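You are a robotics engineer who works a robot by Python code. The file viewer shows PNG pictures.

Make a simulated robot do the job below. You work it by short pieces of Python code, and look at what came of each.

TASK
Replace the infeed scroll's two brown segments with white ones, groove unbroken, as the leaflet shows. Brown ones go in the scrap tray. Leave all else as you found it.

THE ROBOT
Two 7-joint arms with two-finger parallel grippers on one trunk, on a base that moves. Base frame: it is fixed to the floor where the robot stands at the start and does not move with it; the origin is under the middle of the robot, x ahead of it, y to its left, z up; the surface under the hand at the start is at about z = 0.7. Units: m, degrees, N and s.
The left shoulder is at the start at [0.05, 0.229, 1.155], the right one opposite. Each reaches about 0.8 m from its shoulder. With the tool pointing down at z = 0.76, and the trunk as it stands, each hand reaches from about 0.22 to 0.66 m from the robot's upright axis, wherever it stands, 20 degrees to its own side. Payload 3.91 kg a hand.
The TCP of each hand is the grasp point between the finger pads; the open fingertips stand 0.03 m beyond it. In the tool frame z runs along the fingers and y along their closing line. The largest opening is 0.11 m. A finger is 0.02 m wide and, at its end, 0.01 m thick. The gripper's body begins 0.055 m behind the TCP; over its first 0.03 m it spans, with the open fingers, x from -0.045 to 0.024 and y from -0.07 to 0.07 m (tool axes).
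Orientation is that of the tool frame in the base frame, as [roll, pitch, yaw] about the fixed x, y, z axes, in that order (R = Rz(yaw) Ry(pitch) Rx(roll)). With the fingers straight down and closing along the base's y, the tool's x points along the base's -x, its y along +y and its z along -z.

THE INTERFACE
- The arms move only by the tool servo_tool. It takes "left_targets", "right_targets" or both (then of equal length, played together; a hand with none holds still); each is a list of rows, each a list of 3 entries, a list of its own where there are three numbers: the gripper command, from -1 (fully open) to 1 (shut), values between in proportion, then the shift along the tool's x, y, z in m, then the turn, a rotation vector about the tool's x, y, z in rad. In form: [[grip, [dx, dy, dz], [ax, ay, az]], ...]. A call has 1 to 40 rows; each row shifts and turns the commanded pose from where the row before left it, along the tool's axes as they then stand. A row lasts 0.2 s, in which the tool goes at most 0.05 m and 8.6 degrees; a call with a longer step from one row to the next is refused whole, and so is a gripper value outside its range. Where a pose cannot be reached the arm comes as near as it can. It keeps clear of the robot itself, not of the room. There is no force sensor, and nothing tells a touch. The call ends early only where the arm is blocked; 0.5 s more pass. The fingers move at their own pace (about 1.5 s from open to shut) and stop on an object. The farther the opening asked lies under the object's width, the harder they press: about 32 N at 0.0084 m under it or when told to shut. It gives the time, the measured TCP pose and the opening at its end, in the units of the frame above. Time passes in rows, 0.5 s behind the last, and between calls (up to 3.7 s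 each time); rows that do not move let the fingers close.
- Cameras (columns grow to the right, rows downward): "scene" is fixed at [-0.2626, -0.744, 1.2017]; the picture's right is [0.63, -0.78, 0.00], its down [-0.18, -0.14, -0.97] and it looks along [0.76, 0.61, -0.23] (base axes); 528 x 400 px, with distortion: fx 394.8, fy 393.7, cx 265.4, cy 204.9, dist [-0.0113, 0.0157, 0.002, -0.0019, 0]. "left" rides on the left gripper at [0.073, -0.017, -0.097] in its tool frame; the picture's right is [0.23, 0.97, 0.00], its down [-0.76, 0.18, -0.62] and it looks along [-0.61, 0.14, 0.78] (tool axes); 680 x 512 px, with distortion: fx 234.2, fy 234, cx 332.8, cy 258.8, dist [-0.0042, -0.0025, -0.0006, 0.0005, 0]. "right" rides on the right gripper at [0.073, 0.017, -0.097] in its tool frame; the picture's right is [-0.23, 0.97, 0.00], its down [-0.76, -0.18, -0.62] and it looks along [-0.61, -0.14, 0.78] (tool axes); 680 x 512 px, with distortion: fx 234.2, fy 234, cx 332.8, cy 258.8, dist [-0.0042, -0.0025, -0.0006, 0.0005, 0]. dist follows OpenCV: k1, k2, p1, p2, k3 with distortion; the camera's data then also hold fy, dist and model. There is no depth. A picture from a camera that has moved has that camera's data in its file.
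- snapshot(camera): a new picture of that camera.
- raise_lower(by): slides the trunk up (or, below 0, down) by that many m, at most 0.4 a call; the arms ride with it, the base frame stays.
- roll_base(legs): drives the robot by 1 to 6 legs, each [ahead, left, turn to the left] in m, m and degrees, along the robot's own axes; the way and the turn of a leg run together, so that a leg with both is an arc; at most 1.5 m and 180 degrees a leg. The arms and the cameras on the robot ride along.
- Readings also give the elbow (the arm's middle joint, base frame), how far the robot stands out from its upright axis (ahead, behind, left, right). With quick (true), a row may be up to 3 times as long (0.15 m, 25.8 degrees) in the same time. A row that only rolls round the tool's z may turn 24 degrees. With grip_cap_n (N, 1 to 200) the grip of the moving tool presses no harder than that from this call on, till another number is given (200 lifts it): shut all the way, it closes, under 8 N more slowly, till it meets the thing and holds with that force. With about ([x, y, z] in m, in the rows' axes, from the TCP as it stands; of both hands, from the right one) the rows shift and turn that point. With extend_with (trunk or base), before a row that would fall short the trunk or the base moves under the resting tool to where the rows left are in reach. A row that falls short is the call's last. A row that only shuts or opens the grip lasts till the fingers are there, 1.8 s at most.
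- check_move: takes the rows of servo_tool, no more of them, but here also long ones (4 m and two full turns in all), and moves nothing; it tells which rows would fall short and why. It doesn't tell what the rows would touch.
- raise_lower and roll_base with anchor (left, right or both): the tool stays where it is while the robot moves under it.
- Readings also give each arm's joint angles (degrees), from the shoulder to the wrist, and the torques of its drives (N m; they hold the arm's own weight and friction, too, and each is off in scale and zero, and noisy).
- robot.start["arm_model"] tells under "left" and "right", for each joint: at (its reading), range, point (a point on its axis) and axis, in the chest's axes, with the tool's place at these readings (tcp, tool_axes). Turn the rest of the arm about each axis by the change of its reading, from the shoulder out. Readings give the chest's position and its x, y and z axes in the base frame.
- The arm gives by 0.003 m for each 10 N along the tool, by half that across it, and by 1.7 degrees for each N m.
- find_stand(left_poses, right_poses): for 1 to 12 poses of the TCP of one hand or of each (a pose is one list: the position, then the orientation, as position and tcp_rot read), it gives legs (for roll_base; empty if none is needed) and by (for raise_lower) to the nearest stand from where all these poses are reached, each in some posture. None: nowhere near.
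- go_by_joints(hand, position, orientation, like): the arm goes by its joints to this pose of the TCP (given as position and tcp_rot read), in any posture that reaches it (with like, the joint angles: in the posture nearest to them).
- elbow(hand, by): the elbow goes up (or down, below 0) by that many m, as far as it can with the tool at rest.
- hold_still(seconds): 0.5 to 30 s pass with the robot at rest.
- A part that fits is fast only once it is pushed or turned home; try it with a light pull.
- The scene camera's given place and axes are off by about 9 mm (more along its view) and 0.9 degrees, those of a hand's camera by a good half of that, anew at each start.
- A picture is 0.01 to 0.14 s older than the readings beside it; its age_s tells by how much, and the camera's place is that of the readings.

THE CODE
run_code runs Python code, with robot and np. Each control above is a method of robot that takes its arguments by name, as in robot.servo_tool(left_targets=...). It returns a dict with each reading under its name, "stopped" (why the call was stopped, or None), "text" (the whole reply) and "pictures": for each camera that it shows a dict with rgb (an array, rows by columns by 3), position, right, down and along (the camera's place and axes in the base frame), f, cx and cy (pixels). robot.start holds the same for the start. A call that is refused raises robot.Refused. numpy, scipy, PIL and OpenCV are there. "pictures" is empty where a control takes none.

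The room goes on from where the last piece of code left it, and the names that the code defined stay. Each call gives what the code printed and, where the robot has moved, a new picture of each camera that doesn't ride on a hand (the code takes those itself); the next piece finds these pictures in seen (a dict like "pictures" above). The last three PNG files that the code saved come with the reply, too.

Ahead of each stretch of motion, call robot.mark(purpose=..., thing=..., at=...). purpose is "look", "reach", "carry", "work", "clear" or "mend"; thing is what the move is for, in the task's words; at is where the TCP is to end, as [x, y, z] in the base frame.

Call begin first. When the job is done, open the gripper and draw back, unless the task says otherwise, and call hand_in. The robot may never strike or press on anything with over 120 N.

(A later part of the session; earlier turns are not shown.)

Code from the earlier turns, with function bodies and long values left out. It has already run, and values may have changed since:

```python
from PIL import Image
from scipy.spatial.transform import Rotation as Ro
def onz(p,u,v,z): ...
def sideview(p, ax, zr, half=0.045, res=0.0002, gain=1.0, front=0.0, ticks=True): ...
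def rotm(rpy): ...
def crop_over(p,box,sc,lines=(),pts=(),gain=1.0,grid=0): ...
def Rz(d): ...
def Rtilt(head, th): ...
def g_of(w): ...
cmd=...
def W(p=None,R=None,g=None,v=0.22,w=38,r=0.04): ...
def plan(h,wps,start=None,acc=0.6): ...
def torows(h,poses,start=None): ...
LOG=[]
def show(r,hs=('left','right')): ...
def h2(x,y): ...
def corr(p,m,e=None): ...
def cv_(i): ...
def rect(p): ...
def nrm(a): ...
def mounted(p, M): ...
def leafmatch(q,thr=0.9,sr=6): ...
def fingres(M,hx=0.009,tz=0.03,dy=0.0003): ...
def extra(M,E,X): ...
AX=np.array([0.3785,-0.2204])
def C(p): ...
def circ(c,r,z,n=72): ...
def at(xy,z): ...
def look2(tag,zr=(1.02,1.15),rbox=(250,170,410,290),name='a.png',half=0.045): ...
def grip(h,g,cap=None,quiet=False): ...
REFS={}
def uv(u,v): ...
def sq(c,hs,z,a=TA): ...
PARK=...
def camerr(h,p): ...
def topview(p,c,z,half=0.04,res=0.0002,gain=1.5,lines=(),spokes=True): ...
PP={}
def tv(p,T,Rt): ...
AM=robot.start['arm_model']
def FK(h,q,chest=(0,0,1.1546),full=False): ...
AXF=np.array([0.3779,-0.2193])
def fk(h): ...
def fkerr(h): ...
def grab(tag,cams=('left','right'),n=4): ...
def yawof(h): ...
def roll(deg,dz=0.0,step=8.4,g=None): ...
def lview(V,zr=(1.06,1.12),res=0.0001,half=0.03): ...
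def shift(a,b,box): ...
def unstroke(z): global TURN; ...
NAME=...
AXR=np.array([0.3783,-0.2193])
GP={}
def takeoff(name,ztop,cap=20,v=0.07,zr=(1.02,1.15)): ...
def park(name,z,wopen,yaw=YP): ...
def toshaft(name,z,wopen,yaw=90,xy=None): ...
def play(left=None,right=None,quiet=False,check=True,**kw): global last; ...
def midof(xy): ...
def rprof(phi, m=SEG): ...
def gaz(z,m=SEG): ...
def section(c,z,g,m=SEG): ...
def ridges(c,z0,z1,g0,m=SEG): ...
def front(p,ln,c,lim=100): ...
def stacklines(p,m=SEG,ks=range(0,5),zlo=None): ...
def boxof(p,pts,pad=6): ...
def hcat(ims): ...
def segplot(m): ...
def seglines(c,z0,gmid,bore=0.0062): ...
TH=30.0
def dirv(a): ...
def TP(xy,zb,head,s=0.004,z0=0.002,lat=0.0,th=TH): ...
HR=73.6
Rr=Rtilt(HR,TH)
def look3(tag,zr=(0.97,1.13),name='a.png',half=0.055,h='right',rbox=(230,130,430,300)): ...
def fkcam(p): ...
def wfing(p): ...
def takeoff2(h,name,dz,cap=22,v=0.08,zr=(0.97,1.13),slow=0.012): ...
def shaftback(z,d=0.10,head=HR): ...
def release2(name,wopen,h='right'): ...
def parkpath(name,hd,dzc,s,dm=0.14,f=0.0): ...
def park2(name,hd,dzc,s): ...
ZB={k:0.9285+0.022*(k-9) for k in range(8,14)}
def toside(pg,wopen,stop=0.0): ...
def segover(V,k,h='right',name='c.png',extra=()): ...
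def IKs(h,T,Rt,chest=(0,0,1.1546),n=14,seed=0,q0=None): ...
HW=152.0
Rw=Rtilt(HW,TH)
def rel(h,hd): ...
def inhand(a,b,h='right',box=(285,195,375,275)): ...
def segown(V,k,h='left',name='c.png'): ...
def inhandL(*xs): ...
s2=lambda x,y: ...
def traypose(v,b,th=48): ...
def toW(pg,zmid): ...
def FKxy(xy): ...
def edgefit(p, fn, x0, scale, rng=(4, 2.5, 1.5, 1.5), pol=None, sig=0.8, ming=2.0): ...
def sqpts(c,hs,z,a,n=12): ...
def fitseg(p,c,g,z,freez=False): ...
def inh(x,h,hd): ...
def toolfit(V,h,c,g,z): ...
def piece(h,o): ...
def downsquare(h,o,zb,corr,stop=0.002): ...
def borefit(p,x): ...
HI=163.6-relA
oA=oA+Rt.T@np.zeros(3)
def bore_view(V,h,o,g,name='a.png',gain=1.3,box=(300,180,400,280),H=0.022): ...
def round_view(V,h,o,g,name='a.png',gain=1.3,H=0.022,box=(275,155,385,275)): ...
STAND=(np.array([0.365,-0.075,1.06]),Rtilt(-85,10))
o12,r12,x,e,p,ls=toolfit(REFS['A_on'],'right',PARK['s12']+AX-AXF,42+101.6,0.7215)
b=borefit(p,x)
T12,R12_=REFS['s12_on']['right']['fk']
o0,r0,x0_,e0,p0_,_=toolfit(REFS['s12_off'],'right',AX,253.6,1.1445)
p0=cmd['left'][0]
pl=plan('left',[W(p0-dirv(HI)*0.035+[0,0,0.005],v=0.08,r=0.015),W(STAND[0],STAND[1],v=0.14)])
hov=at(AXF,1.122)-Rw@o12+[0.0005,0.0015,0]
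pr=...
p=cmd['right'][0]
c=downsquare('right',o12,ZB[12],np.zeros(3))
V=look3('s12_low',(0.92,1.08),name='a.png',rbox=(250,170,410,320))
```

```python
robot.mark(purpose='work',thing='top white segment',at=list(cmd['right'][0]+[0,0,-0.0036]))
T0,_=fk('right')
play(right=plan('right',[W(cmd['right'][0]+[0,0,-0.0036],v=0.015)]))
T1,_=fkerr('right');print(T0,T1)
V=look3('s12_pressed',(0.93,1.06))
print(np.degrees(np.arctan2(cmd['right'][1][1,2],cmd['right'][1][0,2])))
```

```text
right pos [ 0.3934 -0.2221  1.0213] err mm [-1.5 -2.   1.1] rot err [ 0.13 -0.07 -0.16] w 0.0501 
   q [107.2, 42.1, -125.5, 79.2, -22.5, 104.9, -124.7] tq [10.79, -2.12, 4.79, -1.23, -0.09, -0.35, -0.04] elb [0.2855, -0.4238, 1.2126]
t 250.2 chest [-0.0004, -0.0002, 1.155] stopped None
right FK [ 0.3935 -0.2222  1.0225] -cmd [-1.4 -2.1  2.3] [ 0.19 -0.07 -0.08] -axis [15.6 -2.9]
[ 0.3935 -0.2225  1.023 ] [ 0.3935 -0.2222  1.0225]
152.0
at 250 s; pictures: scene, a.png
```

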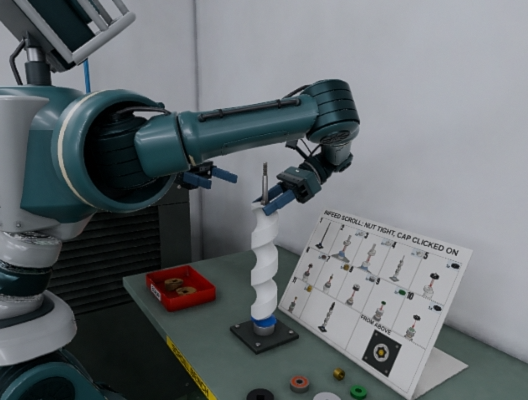

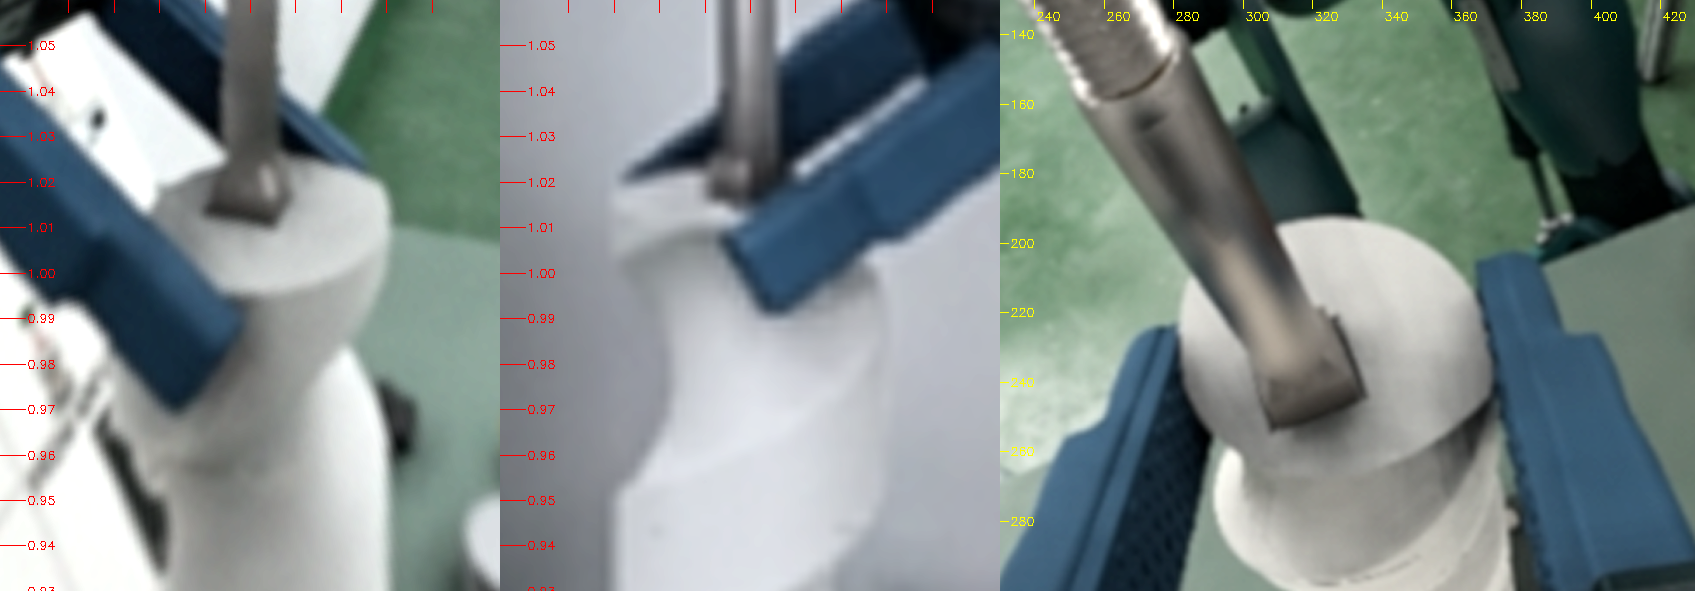

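```python
pD,RD=PP['disc'];print(pD,np.degrees(np.arctan2(RD[1,2],RD[0,2])))
zmid=1.026
st=[cmd['right'][0],cmd['right'][1],g_of(0.082)]
pl=plan('right',[W(cmd['right'][0]+[0,0,0.027],v=0.1,r=0.015),W(TP(AXR,zmid,118),Rtilt(118,TH),r=0.02),W(TP(AXR,zmid,100)-dirv(100)*0.13,Rtilt(92,TH),r=0.06),W(shaftback(0.98,0.145),Rtilt(70,TH),r=0.06),W(pD+[0,0,0.075],RD,g_of(0.072),r=0.04),W(pD+[0,0,0.035],v=0.12)],start=st)
print(len(pl));
print(robot.check_move(right_targets=torows('right',[pl[int(i)] for i in np.linspace(0,len(pl)-1,min(40,len(pl)))]))['text'])
for q in pl[::2]: print(q[0].round(3),round(np.degrees(np.arctan2(q[1][1,2],q[1][0,2]))))
```

```text
[ 0.1843 -0.3704  0.726 ] 34.99999999999999
21
right hand would fall short: row 19, 20, 21 (row 19: joint 2, 3 at its end (1 is at the shoulder); short by 0.004 m and 1.0 degrees; another posture of the arm reaches the last pose; with extend_with the robot looks for a place from which the rows are in reach)
[ 0.395 -0.22   1.038] 152
[ 0.392 -0.224  1.048] 142
[ 0.389 -0.23   1.05 ] 128
[ 0.388 -0.244  1.052] 116
[ 0.397 -0.313  1.052] 102
[ 0.387 -0.358  1.034] 87
[ 0.345 -0.36   0.988] 73
[ 0.292 -0.362  0.927] 60
[ 0.237 -0.366  0.862] 47
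[ 0.188 -0.37   0.801] 35
[ 0.184 -0.37   0.761] 35
at 250 s; pictures: scene
```

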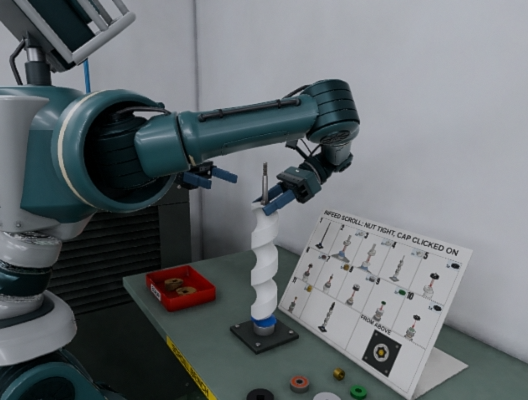

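```python
print(AM['right']['range'])
for i,(c,r) in enumerate(LOG):
    p,R,g=c['right']
    if abs(R[2,2]+0.5)<0.02 and (i==0 or np.linalg.norm(p-LOG[i-1][0]['right'][0])>0.01):
        print(i,p.round(3),round(np.degrees(np.arctan2(R[1,2],R[0,2]))),r['right_joint angles'],r['right_elbow'],r['chest position'][2])
```

```text
[[-66.0, 170.0], [-23.0, 147.0], [-147.0, 147.0], [2.0, 144.0], [-164.0, 164.0], [-115.0, 115.0], [-172.0, 172.0]]
56 [ 0.365 -0.264  1.046] 74 [-4.0, 62.0, 19.8, 121.6, -62.9, 75.5, -47.0] [0.0603, -0.5067, 1.0157] 1.1544
57 [ 0.373 -0.234  1.043] 74 [1.8, 63.0, 10.5, 124.1, -65.9, 69.8, -43.5] [0.0775, -0.5065, 1.0152] 1.1544
60 [ 0.375 -0.235  1.148] 74 [26.3, 71.1, 1.9, 121.0, -56.3, 73.3, -32.8] [0.1118, -0.5213, 1.076] 1.1544
61 [ 0.184 -0.37   0.726] 35 [-36.1, -2.3, 51.5, 103.3, -92.4, 81.9, -98.2] [-0.1243, -0.2325, 0.8968] 1.154
63 [ 0.374 -0.235  1.021] 74 [4.0, 48.4, 13.3, 122.9, -75.8, 82.1, -42.5] [0.0836, -0.4649, 0.9558] 1.1545
66 [ 0.373 -0.235  1.149] 74 [29.2, 58.9, 7.6, 121.4, -63.9, 84.5, -25.5] [0.1444, -0.4954, 1.0259] 1.1563
67 [ 0.392 -0.222  1.021] 152 [86.3, 47.6, -92.5, 80.2, -37.2, 111.9, -111.0] [0.2714, -0.4451, 1.1424] 1.1577
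70 [ 0.392 -0.22   1.033] 152 [87.4, 47.4, -91.7, 80.1, -36.2, 112.8, -109.5] [0.2772, -0.4452, 1.1475] 1.1577
71 [ 0.392 -0.22   1.083] 152 [93.5, 47.5, -92.3, 80.1, -31.1, 115.5, -105.4] [0.2732, -0.4434, 1.1763] 1.1605
72 [ 0.392 -0.22   1.15 ] 152 [118.2, 42.7, -120.3, 78.0, -14.7, 115.1, -113.1] [0.2684, -0.4266, 1.265] 1.1605
73 [ 0.144 -0.536  0.728] 42 [134.1, 141.8, -142.8, 63.8, -53.7, 80.1, -120.8] [-0.1055, -0.4287, 0.9861] 1.1604
78 [ 0.391 -0.229  0.98 ] 152 [97.4, 44.4, -118.4, 78.1, -29.8, 103.8, -125.3] [0.2835, -0.4331, 1.1807] 1.1597
81 [ 0.391 -0.229  1.062] 152 [105.3, 46.5, -115.2, 80.6, -25.2, 110.0, -117.4] [0.2692, -0.4425, 1.2106] 1.1631
82 [ 0.39  -0.355  1.142] 112 [125.7, 70.5, -123.3, 78.6, -19.4, 106.4, -96.3] [0.1505, -0.5151, 1.2176] 1.1562
105 [ 0.391 -0.229  1.147] 152 [120.4, 43.1, -123.6, 78.7, -13.8, 115.3, -114.7] [0.2598, -0.4287, 1.2657] 1.1557
106 [ 0.392 -0.23   1.114] 152 [117.8, 43.3, -125.3, 79.2, -16.3, 113.0, -118.2] [0.2677, -0.4304, 1.2534] 1.1543
107 [ 0.391 -0.229  1.06 ] 152 [112.5, 44.0, -126.3, 81.0, -20.3, 107.9, -122.3] [0.2725, -0.4305, 1.2329] 1.1547
108 [ 0.391 -0.228  1.042] 152 [111.3, 43.0, -127.9, 80.4, -20.6, 106.5, -124.4] [0.2768, -0.4294, 1.2293] 1.1537
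109 [ 0.391 -0.228  0.978] 152 [102.4, 42.3, -126.2, 78.3, -25.6, 102.3, -128.4] [0.2855, -0.427, 1.1932] 1.1536
112 [ 0.144 -0.536  0.728] 42 [130.0, 138.5, -146.8, 65.1, -46.2, 76.6, -122.7] [-0.111, -0.4426, 1.0012] 1.1541
123 [ 0.394 -0.221  1.149] 152 [119.8, 42.0, -122.7, 77.7, -13.6, 115.2, -114.2] [0.2638, -0.4228, 1.2641] 1.1543
124 [ 0.395 -0.221  1.117] 152 [117.4, 42.4, -124.1, 79.1, -15.8, 112.4, -117.1] [0.2672, -0.4271, 1.2536] 1.1547
125 [ 0.395 -0.22   1.062] 152 [112.1, 42.1, -125.8, 79.7, -19.4, 107.7, -121.8] [0.2799, -0.4258, 1.2334] 1.1549
126 [ 0.395 -0.22   1.044] 152 [109.9, 42.2, -125.7, 79.7, -20.9, 106.3, -123.1] [0.2796, -0.4249, 1.2278] 1.1548
127 [ 0.395 -0.22   1.024] 152 [107.4, 42.2, -125.6, 79.4, -22.5, 104.8, -124.6] [0.2825, -0.4266, 1.2149] 1.1549
at 250 s; pictures: none, as the robot has not moved
```

```python
def tryp(wps,st=None,h='right'):
    pl=plan(h,wps,start=st)
    t=robot.check_move(**{h+'_targets':torows(h,[pl[int(i)] for i in np.linspace(0,len(pl)-1,min(40,len(pl)))])})['text'];print(len(pl),t[:200]);return pl
head=[W(cmd['right'][0]+[0,0,0.027],v=0.1,r=0.015),W(TP(AXR,zmid,118),Rtilt(118,TH),r=0.02)]
for hd in (35,45,55):
  Rq=Rtilt(hd,TH);pq=at(PARK['disc'],0.726)+Rz(hd-35)@(pD-at(PARK['disc'],0.726))
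  tail=[W(pq+[0,0,0.075],Rq,g_of(0.072),r=0.04),W(pq,v=0.12)]
  print('hd',hd)
  tryp(head+[W(TP(AXR,zmid,100)-dirv(100)*0.13,Rtilt(92,TH),r=0.06),W(shaftback(0.98,0.145),Rtilt(70,TH),r=0.06)]+tail,st)
  tryp(head+[W(TP(AXR,zmid,100)-dirv(100)*0.13,Rtilt(92,TH),r=0.06),W(shaftback(0.86,0.145),Rtilt(70,TH),r=0.06)]+tail,st)
  tryp(head+[W(TP(AXR,zmid,80),Rtilt(80,TH),r=0.02),W(shaftback(1.04,0.13),Rtilt(65,TH),r=0.06)]+tail,st)
  tryp(head+[W(TP(AXR,zmid,80),Rtilt(80,TH),r=0.02),W(shaftback(1.04,0.13),Rtilt(65,TH),r=0.06),W(shaftback(0.88,0.145),Rtilt(45,TH),r=0.06)]+tail,st)
```

```text
hd 35
22 right hand would fall short: row 19, 20, 21, 22 (row 19: joint 2, 3 at its end (1 is at the shoulder); short by 0.013 m and 1.0 degrees; another posture of the arm reaches the last pose; with extend_w
23 right hand would fall short: row 20, 21, 22, 23 (row 20: joint 3, 7 at its end (1 is at the shoulder); short by 0.013 m and 2.0 degrees; another posture of the arm reaches the last pose; with extend_w
25 right hand would fall short: row 22, 23, 24, 25 (row 22: joint 2, 3 at its end (1 is at the shoulder); short by 0.015 m and 1.0 degrees; another posture of the arm reaches the last pose; with extend_w
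25 right hand would fall short: row 22, 23, 24, 25 (row 22: joint 2, 3 at its end (1 is at the shoulder); short by 0.017 m and 1.0 degrees; another posture of the arm reaches the last pose; with extend_w
hd 45
22 right hand would fall short: row 20, 21, 22 (row 20: joint 2, 3 at its end (1 is at the shoulder); short by 0.022 m and 0.0 degrees; another posture of the arm reaches the last pose; with extend_with 
22 right hand would fall short: row 20, 21, 22 (row 20: joint 3, 7 at its end (1 is at the shoulder); short by 0.016 m and 0.0 degrees; another posture of the arm reaches the last pose; with extend_with 
25 right hand would fall short: row 23, 24, 25 (row 23: joint 2, 3 at its end (1 is at the shoulder); short by 0.023 m and 0.0 degrees; another posture of the arm reaches the last pose; with extend_with 
25 right hand would fall short: row 23, 24, 25 (row 23: joint 2, 3 at its end (1 is at the shoulder); short by 0.022 m and 0.0 degrees; another posture of the arm reaches the last pose; with extend_with 
hd 55
22 right hand would fall short: row 20, 21, 22 (row 20: joint 2, 3 at its end (1 is at the shoulder); short by 0.01 m and 0.0 degrees; another posture of the arm reaches the last pose; with extend_with t
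22 right hand would fall short: row 21, 22 (row 21: joint 3, 7 at its end (1 is at the shoulder); short by 0.017 m and 0.0 degrees; another posture of the arm reaches the last pose; with extend_with the 
25 right hand would fall short: row 23, 24, 25 (row 23: joint 2, 3 at its end (1 is at the shoulder); short by 0.012 m and 0.0 degrees; another posture of the arm reaches the last pose; with extend_with 
25 right hand would fall short: row 23, 24, 25 (row 23: joint 2, 3 at its end (1 is at the shoulder); short by 0.01 m and 0.0 degrees; another posture of the arm reaches the last pose; with extend_with t
at 250 s; pictures: scene
```

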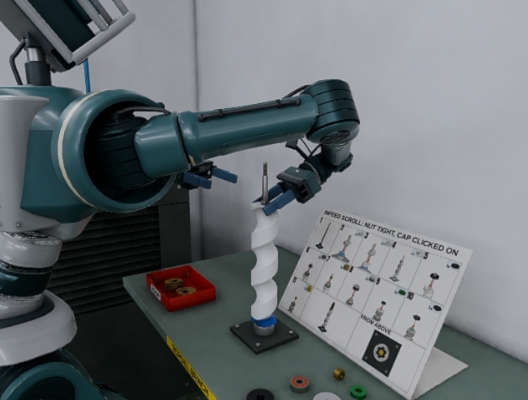

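```python
pend=TP(AXR,zmid,100)-dirv(100)*0.13
robot.mark(purpose='clear',thing='top white segment',at=list(pend))
grip('right',g_of(0.082),quiet=True)
play(right=plan('right',head+[W(pend,Rtilt(88,TH))]))
robot.mark(purpose='reach',thing=NAME['disc'],at=list(pD))
r=robot.elbow(hand='right',by=-0.2);last=r;print(r['text'][-600:]);show(r,('right',))
V=look3('s12_done',(0.90,1.06))
pl=tryp([W(shaftback(0.98,0.145),Rtilt(70,TH),r=0.06),W(pD+[0,0,0.075],RD,g_of(0.072),r=0.04),W(pD,v=0.12)])
```

```text
right pos [ 0.4027 -0.3667  1.0483] err mm [-1.1 -2.7 -3.4] rot err [ 0.2  -0.06  0.21] w 0.0819 
   q [115.7, 84.2, -120.1, 89.6, -26.9, 82.1, -90.8] tq [7.63, -4.98, 7.44, 0.25, 0.83, -0.14, 0.08] elb [0.1003, -0.5359, 1.1684]
t 253.9 chest [0.0001, -0.0004, 1.1548] stopped None
462]
right_position: [0.4151, -0.3306, 1.0641]
right_tcp_rot: [177.4, -57.9, 97.9]
right_grip_width: 0.0819
right_joint angles: [42.8, 70.0, -27.1, 89.7, -47.2, 95.4, -75.1]
right_joint torques: [17.11, 9.89, -0.55, 1.32, 1.29, -0.48, -0.1]
right_elbow: [0.141, -0.5186, 1.0831]
right hand out of reach, approached as far as the arm can: row 1
trunk travel left (down, up): [-0.375, 0.128]
robot x, y, heading: [-0.002, -0.0012, -0.1]
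stands out: [0.48, 0.295, 0.468, 0.578]
chest position: [0.0005, 0.0001, 1.1551]
chest axes: [[1.0, 0.0001, -0.0003], [-0.0001, 1.0, -0.0001], [0.0003, 0.0001, 1.0]]
right pos [ 0.4151 -0.3306  1.0641] err mm [11.3 33.4 12.4] rot err [-2.03 -1.45  7.67] w 0.0819 
   q [42.8, 70.0, -27.1, 89.7, -47.2, 95.4, -75.1] tq [17.11, 9.89, -0.55, 1.32, 1.29, -0.48, -0.1] elb [0.141, -0.5186, 1.0831]
t 257.2 chest [0.0005, 0.0001, 1.1551] stopped None
12 every row is in reach
at 257 s; pictures: scene, a.png
```

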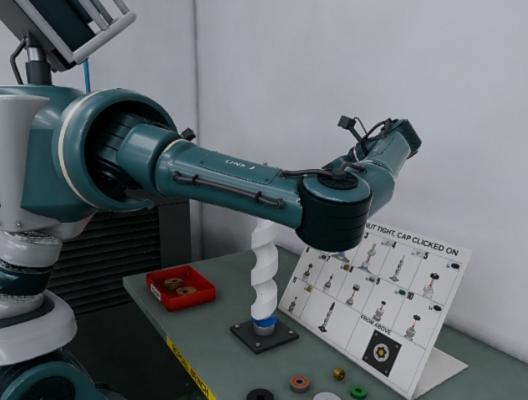

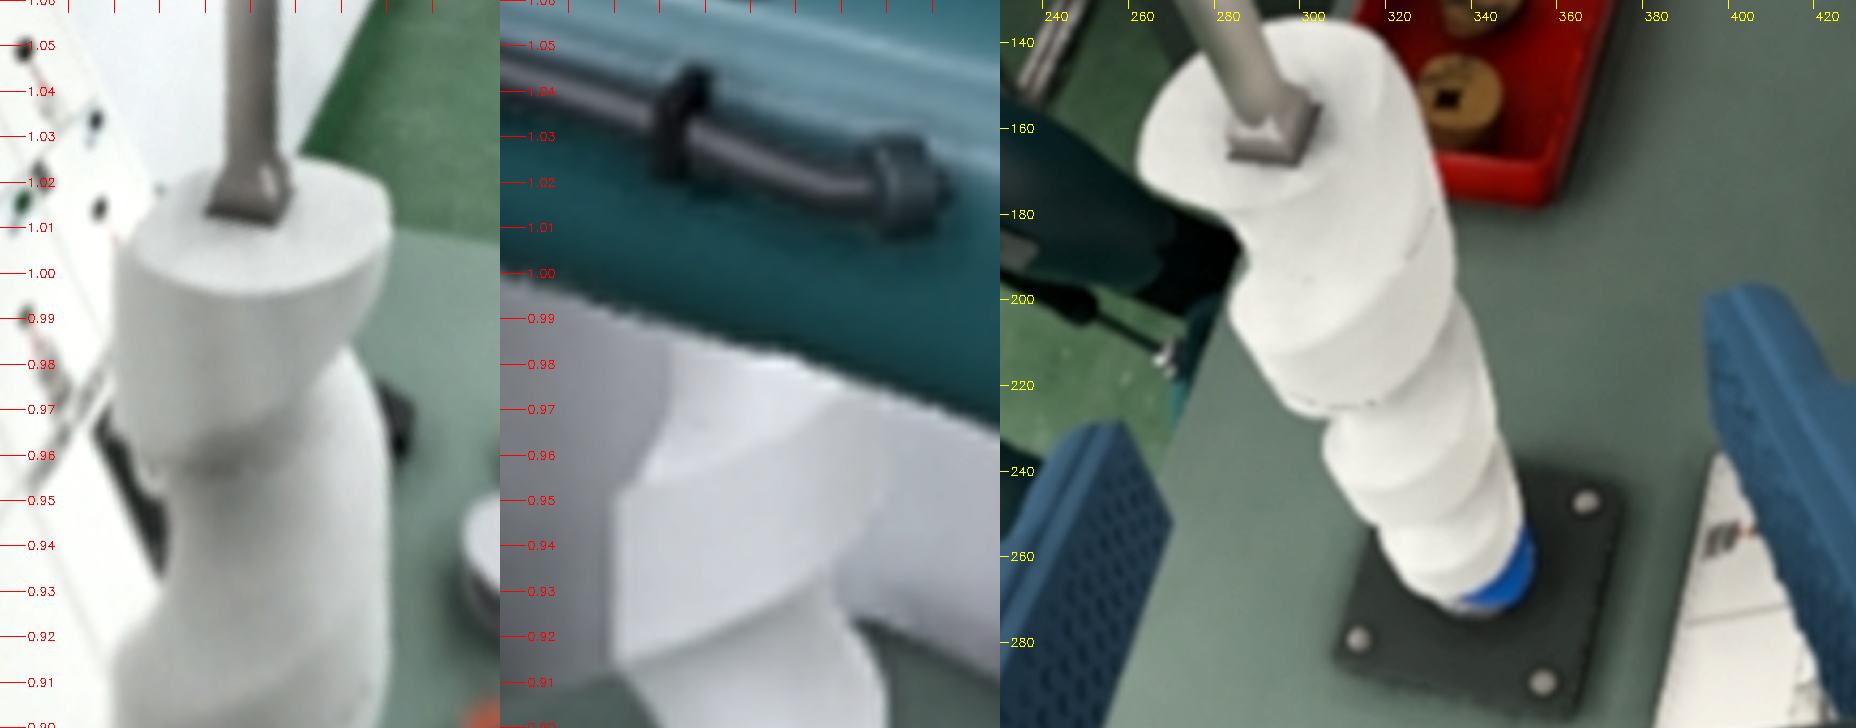

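```python
T,Rt=fk('right');print(T,last['right_position'])
cmd['right']=[(T+np.array(last['right_position']))/2,Ro.from_matrix([Rt,rotm(last['right_tcp_rot'])]).mean().as_matrix(),g_of(0.082)]
pl=plan('right',[W(shaftback(0.98,0.145),Rtilt(70,TH),r=0.06),W(pD+[0.01,0,0.10],RD,g_of(0.072))])
play(right=pl);fkerr('right')
print(LOG[61][1]['right_position'],LOG[61][1]['right_tcp_rot'],LOG[61][0]['right'][0])
```

```text
[ 0.4159 -0.3302  1.0641] [0.4151, -0.3306, 1.0641]
STOPPED None
left pos [ 0.3636 -0.0741  1.0606] err mm [-1.4  0.9  0.6] rot err [ 0.11 -0.18 -0.12] w 0.082 
   q [89.0, 38.1, -101.5, 123.3, 16.7, -1.1, -114.1] tq [13.64, 0.2, 5.47, 1.27, 0.07, 0.36, 0.04] elb [0.3045, 0.4059, 1.1462]
right pos [ 0.1711 -0.3656  0.8155] err mm [-23.2   4.8 -10.5] rot err [ 2.19  1.   -7.34] w 0.0724 
   q [-50.4, -2.2, 52.2, 122.4, -83.4, 72.7, -82.2] tq [-3.51, 2.61, 3.56, 5.67, 0.76, -0.04, 0.08] elb [-0.1812, -0.2329, 0.9464]
t 259.7 chest [0.0002, -0.0, 1.1548] stopped None
Traceback (most recent call last):
  File "code99", line 4, in <module>
    play(right=pl);fkerr('right')
    ~~~~^^^^^^^^^^
  File "code38", line 18, in play
    if r['stopped'] or far or 'out of reach' in r['text']: print('STOPPED',r['stopped']);show(r);raise RuntimeError('stopped')
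                                                                                                 ^^^^^^^^^^^^^^^^^^^^^^^^^^^^^
RuntimeError: stopped
at 260 s; pictures: scene
```

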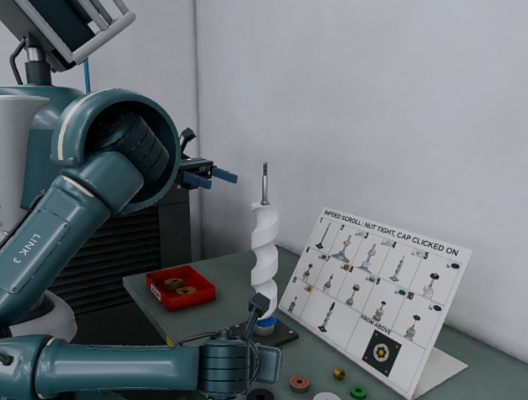

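```python
pb=(T+np.array([0.4151,-0.3306,1.0641]))/2;Rb=Ro.from_matrix([Rt,rotm([177.4,-57.9,97.9])]).mean().as_matrix()
Ro_=Rtilt(88,TH);D=Ro_@Rb.T
cmd['right']=[pend+D@(cmd['right'][0]-pb),D@cmd['right'][1],cmd['right'][2]]
show(last,('right',));fkerr('right')
V=grab('disc_pre',('right','scene','left'));p=fkcam(V['right'])
Image.fromarray(crop_over(p,(0,0,680,512),2,[circ(PARK['disc'],.024,0.7125)],gain=1.2,grid=40)).save('a.png')
```

```text
right pos [ 0.1711 -0.3656  0.8155] err mm [-2.9 -0.2 -3. ] rot err [ 0.13 -0.45  0.33] w 0.0724 
   q [-50.4, -2.2, 52.2, 122.4, -83.4, 72.7, -82.2] tq [-3.51, 2.61, 3.56, 5.67, 0.76, -0.04, 0.08] elb [-0.1812, -0.2329, 0.9464]
t 259.7 chest [0.0002, -0.0, 1.1548] stopped None
right FK [ 0.1709 -0.3672  0.8149] -cmd [-3.1 -1.8 -3.6] [ 0.01 -0.37  0.25] -axis [-207.  -147.9]
at 260 s; pictures: a.png
```

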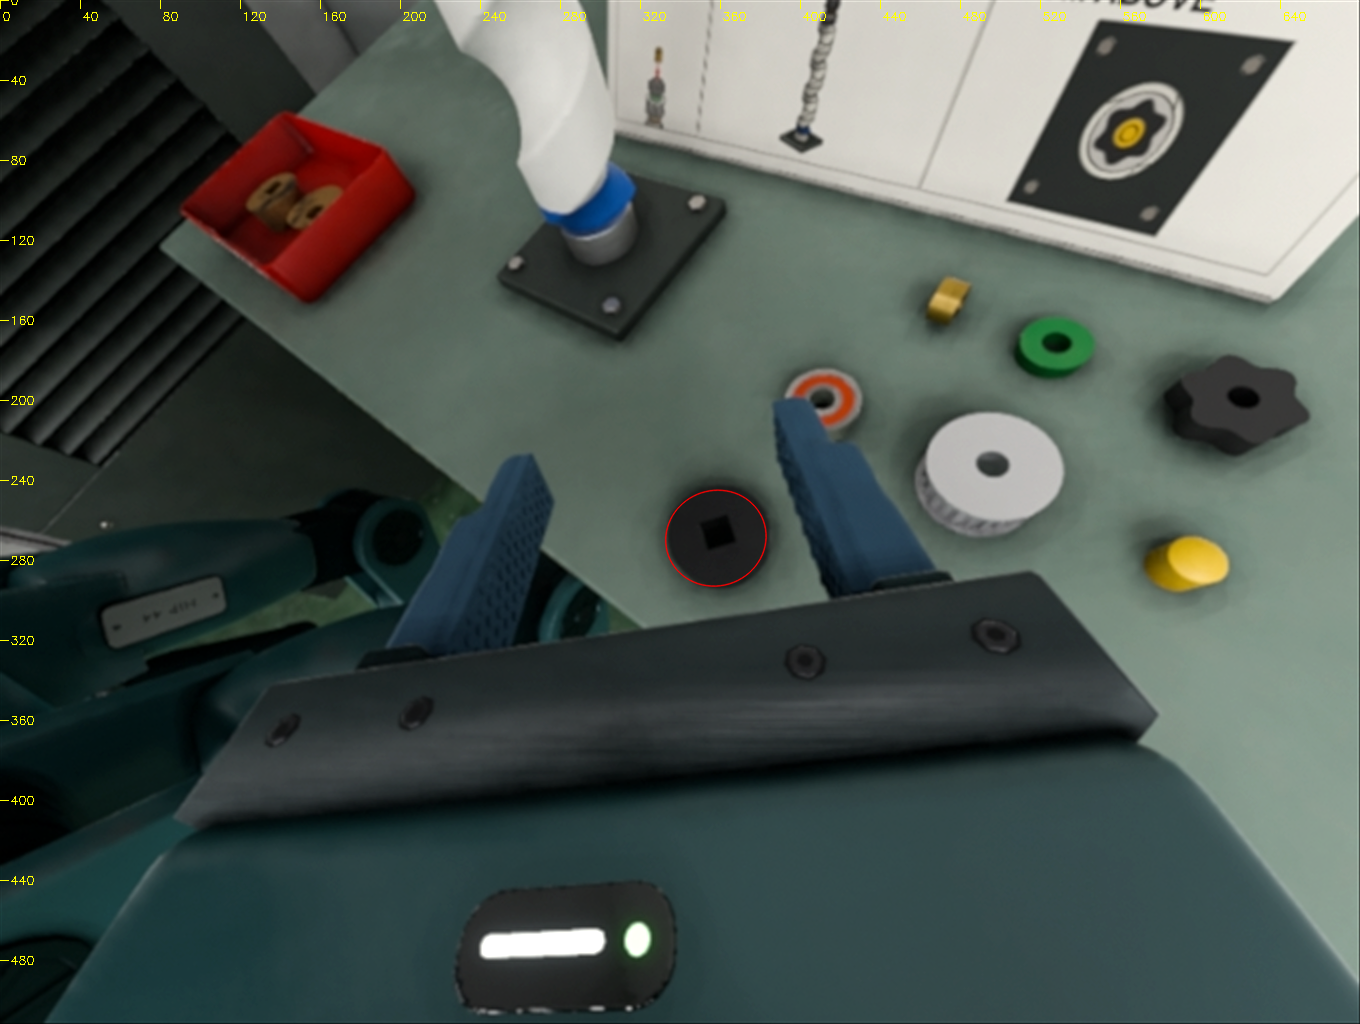

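```python
for k in ('disc_on','disc_off','disc_park','disc_rel'):
    a=REFS[k];a=a['right'] if 'right' in a and isinstance(a['right'],dict) else a
    print(k,a['fk'][0],a['cmd'][0],a['w'])
robot.mark(purpose='reach',thing=NAME['disc'],at=list(pD))
play(right=plan('right',[W(pD+[0.001,0.001,0.04],RD,r=0.02,v=0.15),W(pD+[0.001,0.001,0.006],v=0.06)]));fkerr('right')
V=grab('disc_pre2',('right',));
def RF(k):
    a=REFS[k];return a if ('right' in a and isinstance(a['right'],dict)) else {'right':a}
Image.fromarray(inhand(RF('disc_rel'),V)).save('a.png')
```

```text
disc_on [ 0.374  -0.236   1.0415] [ 0.3745 -0.2346  1.0427] 0.0488
disc_off [ 0.3758 -0.2372  1.1444] [ 0.3745 -0.2346  1.1477] 0.0488
disc_park [ 0.1848 -0.3702  0.7246] [ 0.1843 -0.3704  0.726 ] 0.0488
disc_rel [ 0.1848 -0.3707  0.7245] [ 0.1843 -0.3704  0.726 ] 0.072
right pos [ 0.185  -0.3704  0.7294] err mm [-0.3 -1.  -2.6] rot err [0.22 0.03 0.05] w 0.0724 
   q [-41.9, 2.6, 45.5, 104.1, -86.4, 74.1, -97.6] tq [-3.2, 3.0, 3.73, 5.69, 0.78, 0.0, 0.04] elb [-0.1477, -0.2554, 0.9105]
t 261.3 chest [0.0002, 0.0001, 1.1552] stopped None
right FK [ 0.1855 -0.3708  0.7297] -cmd [ 0.2 -1.4 -2.3] [ 0.2  -0.01  0.03] -axis [-192.4 -151.5]
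at 261 s; pictures: scene, a.png
```

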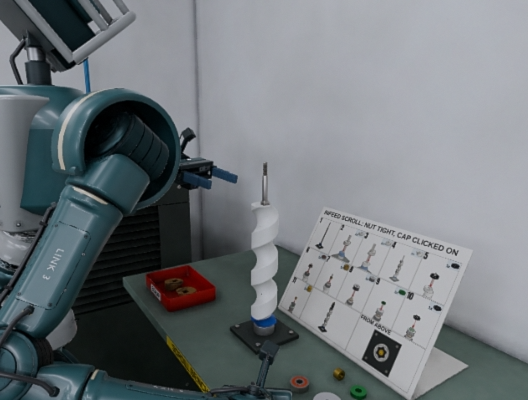

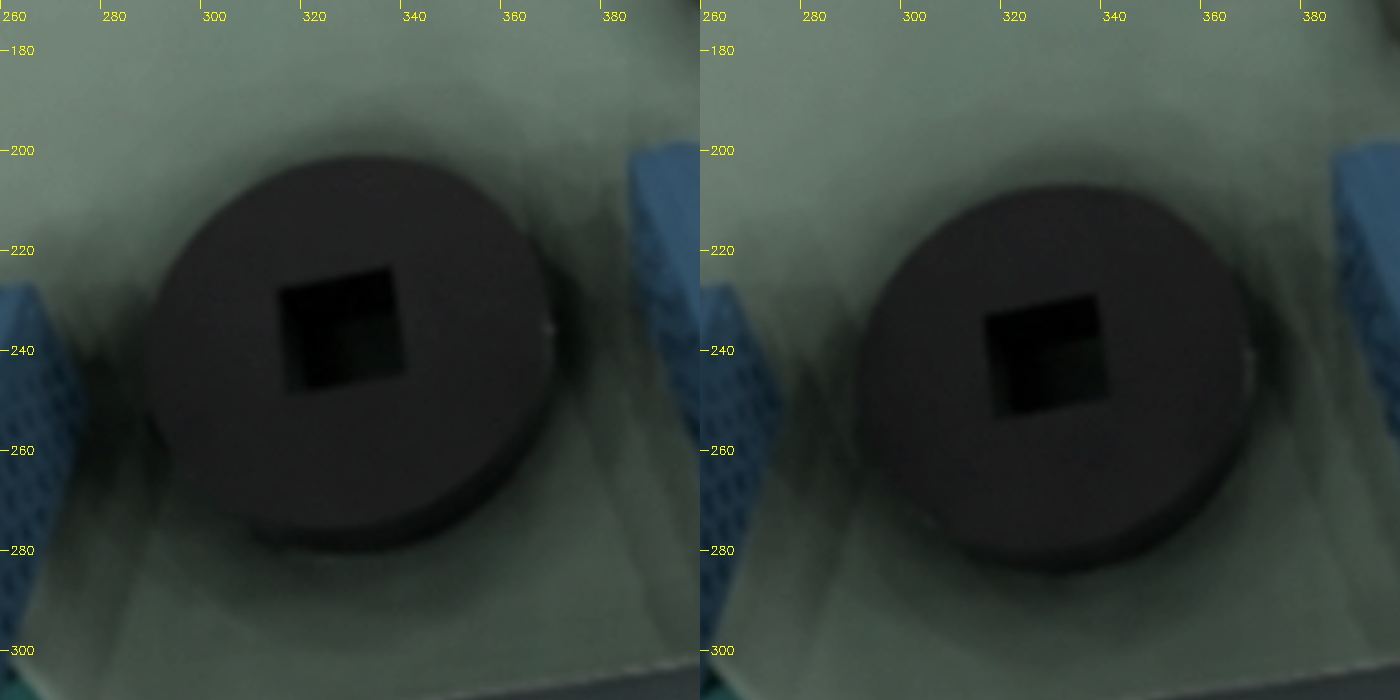

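```python
p=cmd['right'][0]+[-0.0005,0.0002,-0.0050]
play(right=plan('right',[W(p,v=0.025)]),quiet=True);fkerr('right')
grip('right',1.0,cap=22);fkerr('right')
V=grab('disc_grip',('right',));REFS['disc_grip']=V
Image.fromarray(inhand(RF('disc_off'),V)).save('a.png')
```

```text
right FK [ 0.185  -0.3699  0.7253] -cmd [ 0.2 -0.7 -1.7] [ 0.22 -0.06  0.02] -axis [-192.9 -150.6]
right pos [ 0.1844 -0.3695  0.7253] err mm [-0.4 -0.3 -1.7] rot err [ 0.22  0.03 -0.05] w 0.0488 
   q [-41.7, 2.5, 45.2, 103.2, -86.4, 73.9, -98.4] tq [-2.76, 3.21, 3.55, 5.55, 0.85, 0.08, 0.04] elb [-0.1427, -0.259, 0.9134]
t 263.3 chest [0.0002, 0.0001, 1.1551] stopped None
right FK [ 0.1847 -0.37    0.7248] -cmd [-0.1 -0.8 -2.2] [ 0.27  0.01 -0.03] -axis [-193.2 -150.7]
at 263 s; pictures: scene, a.png
```

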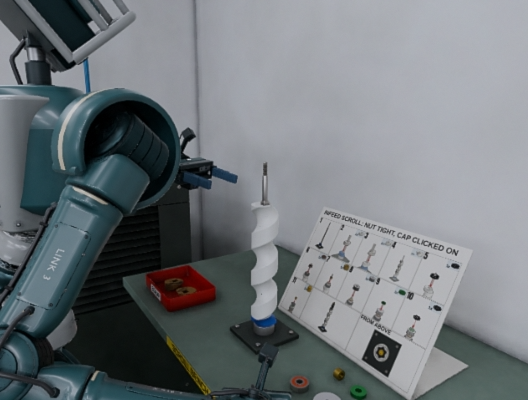

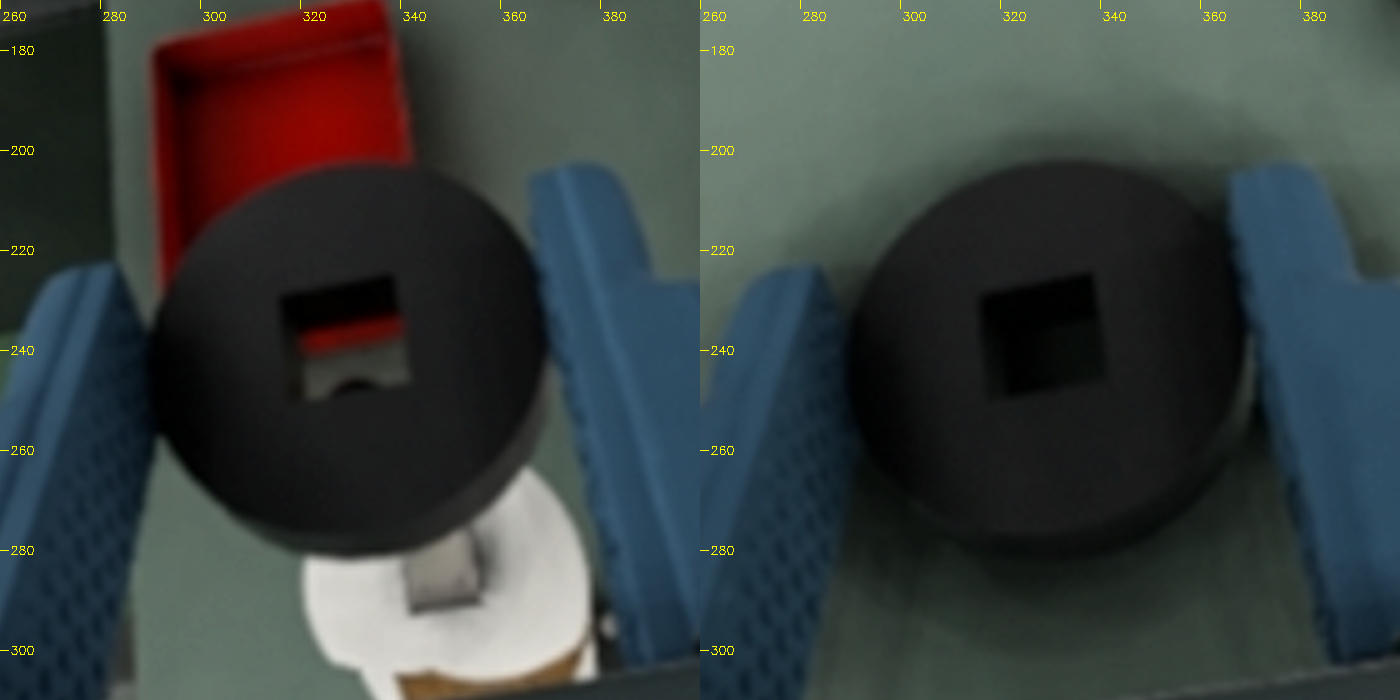

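```python
a=RF('disc_on')['right'];T,Rt=a['fk'];oD=Rt.T@(at(AXF,1.0165)-T);print(oD)
# in-hand fit
p=fkcam(V['right']);T,Rt=V['right']['fk']
x,e,n=edgefit(p,lambda y:[circ(y[:2],y[2],0.7115)],[0.198,-0.3606,0.024],np.array([.001]*3));print(x,e,n)
oD2=Rt.T@(at(x[:2]+AXF-AX,0.6995)-T);print(oD2)
for k in('disc_on',):
    a=RF(k)['right'];p=fkcam(a);x,e,n=edgefit(p,lambda y:[circ(y[:2],y[2],1.0285)],[*AX,0.024],np.array([.001]*3));print(x,e,n,x[:2]-AX)
pg=GP['disc'][0];ph=at(pg,1.148)+[0,0.0015,0]
robot.mark(purpose='carry',thing=NAME['disc'],at=list(pg))
p=cmd['right'][0]
play(right=plan('right',[W(p+[0,0,0.07],v=0.15,r=0.05),W(shaftback(1.155,0.14),Rr,r=0.06),W(ph+[0,0,0.006]-dirv(HR)*0.015,v=0.15,r=0.012),W(ph,v=0.05)]));fkerr('right');piece('right',oD)
V=look3('disc_hover',(1.04,1.17))
```

```text
[-0.0131 -0.0007  0.0274]
[ 0.2005 -0.36    0.0247] 0.09255564712815478 64
[-0.0125 -0.0003  0.0289]
[ 0.3795 -0.2193  0.0244] 0.1023165469532514 62 [0.001  0.0011]
right pos [ 0.373  -0.2337  1.1483] err mm [-1.5 -0.6  0.3] rot err [ 0.1  -0.03  0.  ] w 0.0488 
   q [-20.6, 92.4, 36.8, 121.5, -38.1, 57.2, -48.0] tq [7.0, 7.85, 7.05, -0.94, 0.53, -0.55, 0.04] elb [0.0741, -0.5386, 1.1747]
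t 267.2 chest [0.0002, 0.0001, 1.1553] stopped None
right FK [ 0.3739 -0.2338  1.147 ] -cmd [-0.6 -0.7 -1. ] [0.11 0.02 0.03] -axis [ -4.  -14.5]
piece off axis [0.1 2.2] bottom 1.1220 rot err [0.11 0.02 0.03] cmd z-FK z 1.0
at 267 s; pictures: scene, a.png
```

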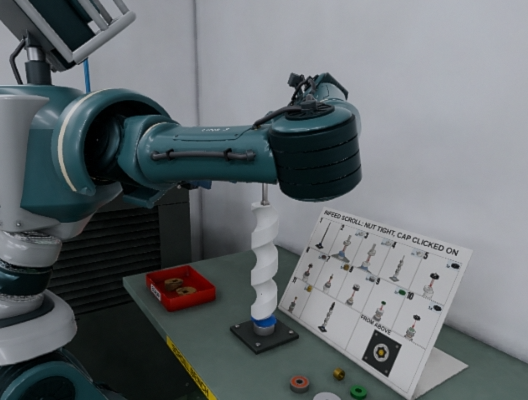

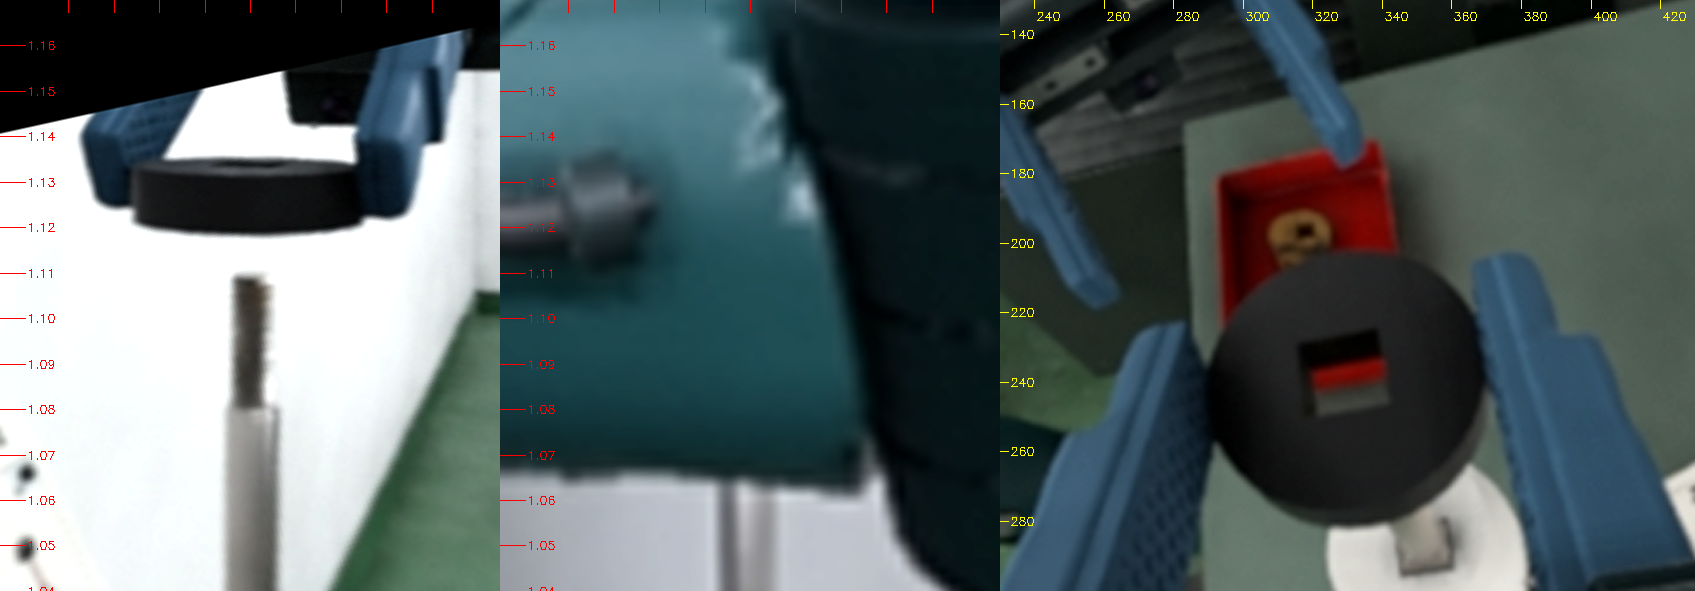

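```python
p=cmd['right'][0]+[0.0002,-0.0024,0]
play(right=plan('right',[W(p+[0,0,-0.005],v=0.02,r=0.002),W(p+[0,0,-0.028],v=0.035)]),quiet=True);fkerr('right');piece('right',oD)
V=grab('disc_stud',('left','right'))
T,Rt=V['right']['fk'];c=T+Rt@oD;p=fkcam(V['right']);cc=c[:2]+AX-AXF
Image.fromarray(hcat([crop_over(p,(295,200,365,280),10,gain=2.0,grid=10),sideview(C(V['left']),AX,(1.0,1.15),gain=2.0)])).save('a.png')
```

```text
right FK [ 0.3746 -0.2365  1.1201] -cmd [-0.2 -1.   0.1] [ 0.23 -0.13 -0.04] -axis [ -3.3 -17.2]
piece off axis [ 0.9 -0.5] bottom 1.0951 rot err [ 0.23 -0.13 -0.04] cmd z-FK z -0.1
at 268 s; pictures: scene, a.png
```

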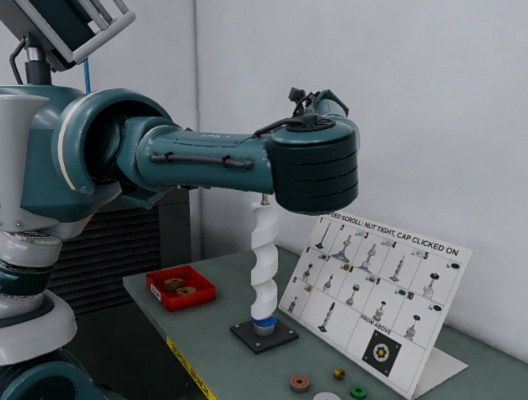

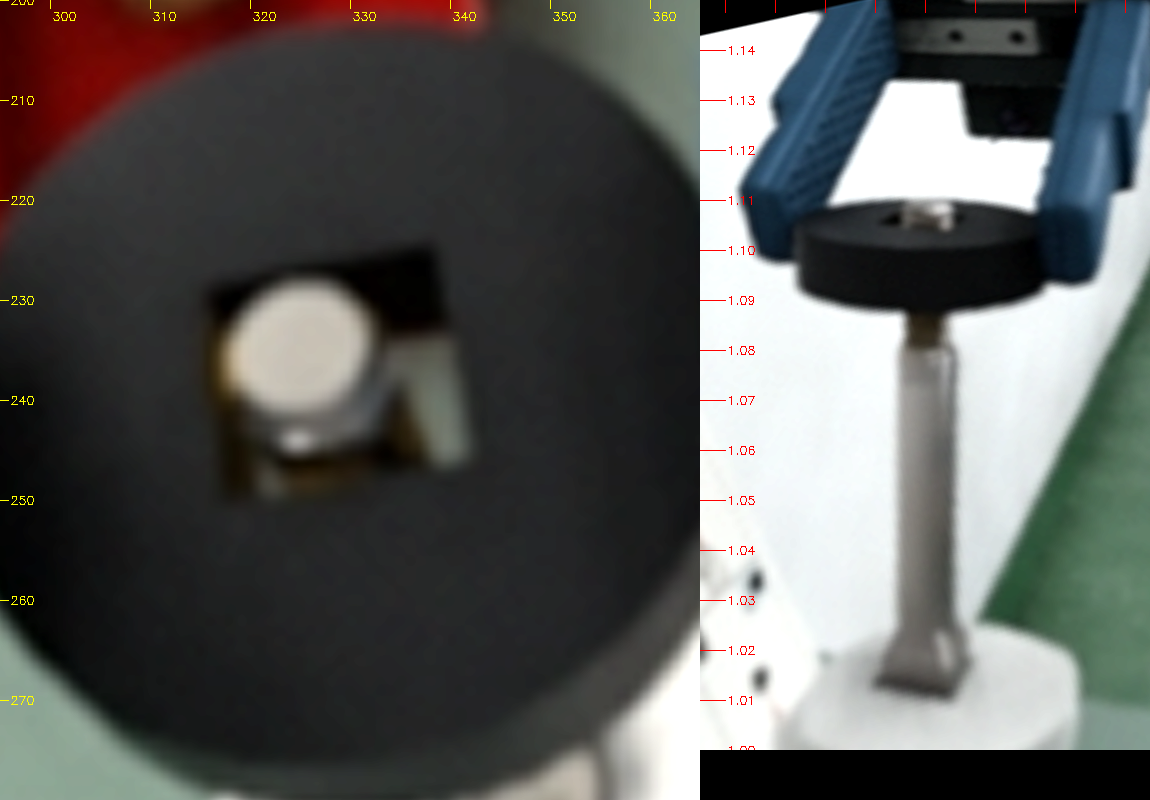

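```python
s_=onz(p,325.3,234.7,1.1095);b_=np.array([onz(p,u,v,c[2]+0.012) for u,v in((315.7,229),(338.5,224.6),(342.2,246.2),(317.5,250))]);print(s_,b_.mean(0),(s_-b_.mean(0))*1e3)
print([np.degrees(np.arctan2(*(b_[(i+1)%4]-b_[i])[[1,0]]))%90 for i in range(4)])
d=s_-b_.mean(0);d[2]=0
q=cmd['right'][0]+d
play(right=plan('right',[W(q+[0,0,-0.005],v=0.02,r=0.002),W(q+[0,0,-0.020],v=0.025)]),quiet=True);fkerr('right');c=piece('right',oD)
assert c[2]<1.078
play(right=plan('right',[W(cmd['right'][0]+[0,0,1.033-c[2]],v=0.06)]),quiet=True);fkerr('right');c=piece('right',oD)
V=grab('disc_round',('left','right'));p=fkcam(V['right']);cc=c[:2]+AX-AXF
Image.fromarray(hcat([crop_over(p,(285,180,375,280),8,[circ(cc,.006,c[2]+.012)],gain=2.0,grid=10),sideview(C(V['left']),AX,(0.97,1.12),gain=2.0)])).save('a.png')
```

```text
[ 0.3794 -0.2187  1.1095] [ 0.3804 -0.2198  1.1071] [-0.9741  1.1131  2.3872]
[np.float64(73.01973042175234), np.float64(74.9796709979045), np.float64(71.46630314085152), np.float64(72.89983496943296)]
right FK [ 0.3727 -0.2362  1.098 ] -cmd [-1.1 -1.8 -2. ] [ 0.09 -0.06 -0.02] -axis [ -5.2 -16.9]
piece off axis [-1.1 -0.2] bottom 1.0730 rot err [ 0.09 -0.06 -0.02] cmd z-FK z 2.0
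right FK [ 0.373  -0.2374  1.0578] -cmd [-0.7 -3.  -2.2] [ 0.14 -0.13 -0.04] -axis [ -4.9 -18.1]
piece off axis [-0.6 -1.4] bottom 1.0329 rot err [ 0.14 -0.13 -0.04] cmd z-FK z 2.2
at 271 s; pictures: scene, a.png
```

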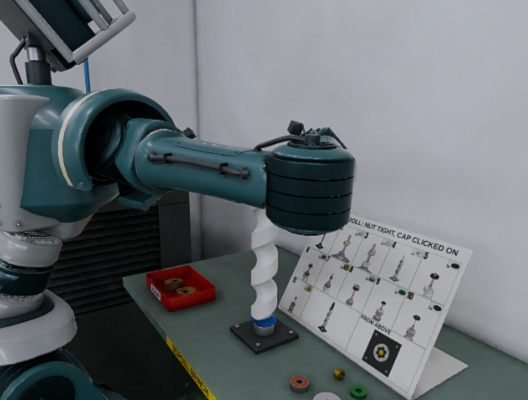

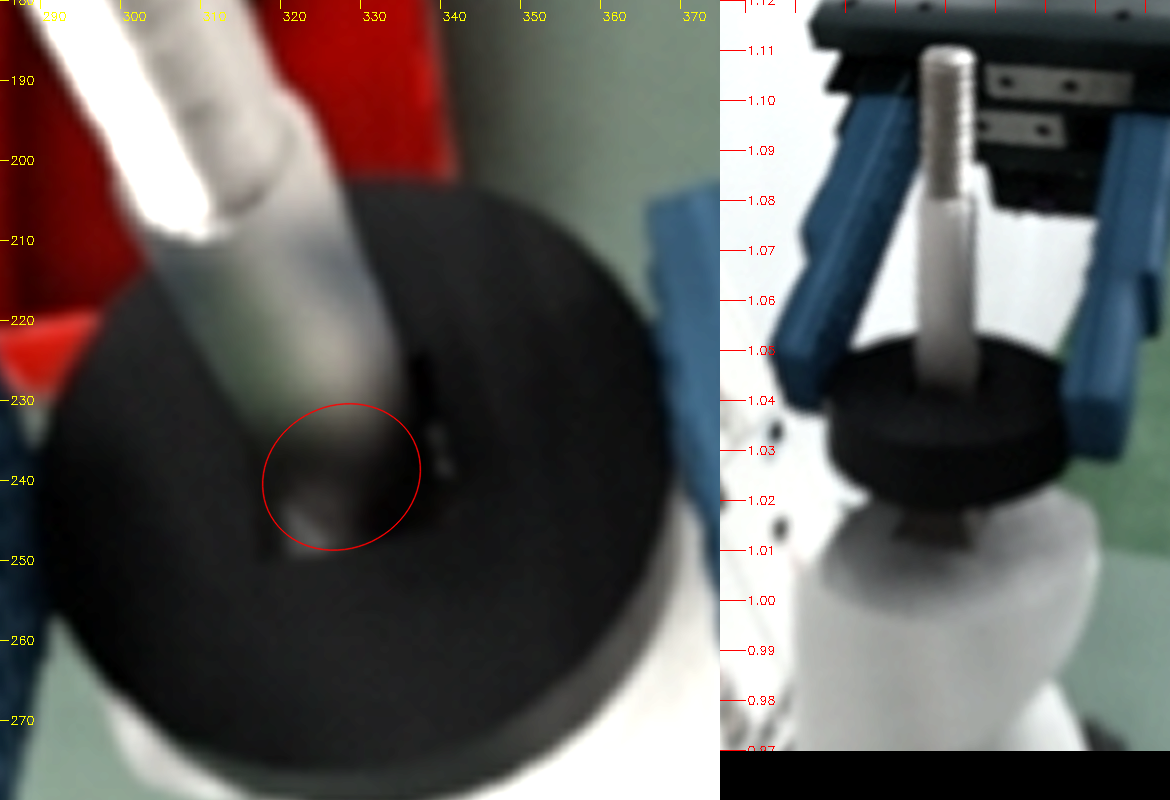

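```python
q=cmd['right'][0]+[0.0005,0.0018,0]
play(right=plan('right',[W(q+[0,0,-0.003],v=0.015,r=0.001),W(q+[0,0,-0.0150],v=0.016)]),quiet=True);fkerr('right');c=piece('right',oD)
assert c[2]<1.0205
robot.mark(purpose='work',thing=NAME['disc'],at=list(cmd['right'][0]+[0,0,1.0165-c[2]-0.003]))
play(right=plan('right',[W(cmd['right'][0]+[0,0,1.0165-c[2]-0.003],v=0.015)]));fkerr('right');c=piece('right',oD)
V=grab('disc_seat',('left','right'))
Image.fromarray(hcat([inhand(RF('disc_on'),V)[::2,::2],sideview(C(V['left']),AX,(0.97,1.12),gain=2.0)]+([sideview(C(RF('disc_on')['left']),AX,(0.97,1.12),gain=2.0)] if 'left' in RF('disc_on') else []))).save('a.png')
```

```text
right FK [ 0.3738 -0.236   1.0424] -cmd [-0.5 -3.4 -2.6] [ 0.06  0.1  -0.02] -axis [ -4.1 -16.7]
piece off axis [-0. -0.] bottom 1.0174 rot err [ 0.06  0.1  -0.02] cmd z-FK z 2.6
right pos [ 0.3738 -0.237   1.0414] err mm [-0.5 -4.4  0.3] rot err [ 0.29 -0.08  0.  ] w 0.0488 
   q [-27.7, 87.8, 25.0, 123.6, -43.5, 48.3, -61.4] tq [4.66, 8.34, 5.2, 0.31, 0.16, -0.55, -0.11] elb [0.0642, -0.5405, 1.1425]
t 273.0 chest [-0.0003, 0.0012, 1.1552] stopped None
right FK [ 0.3739 -0.2347  1.042 ] -cmd [-0.3 -2.1  0.8] [ 0.17 -0.06  0.03] -axis [ -4.  -15.4]
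piece off axis [0.2 1.3] bottom 1.0170 rot err [ 0.17 -0.06  0.03] cmd z-FK z -0.8
at 273 s; pictures: scene, a.png
```

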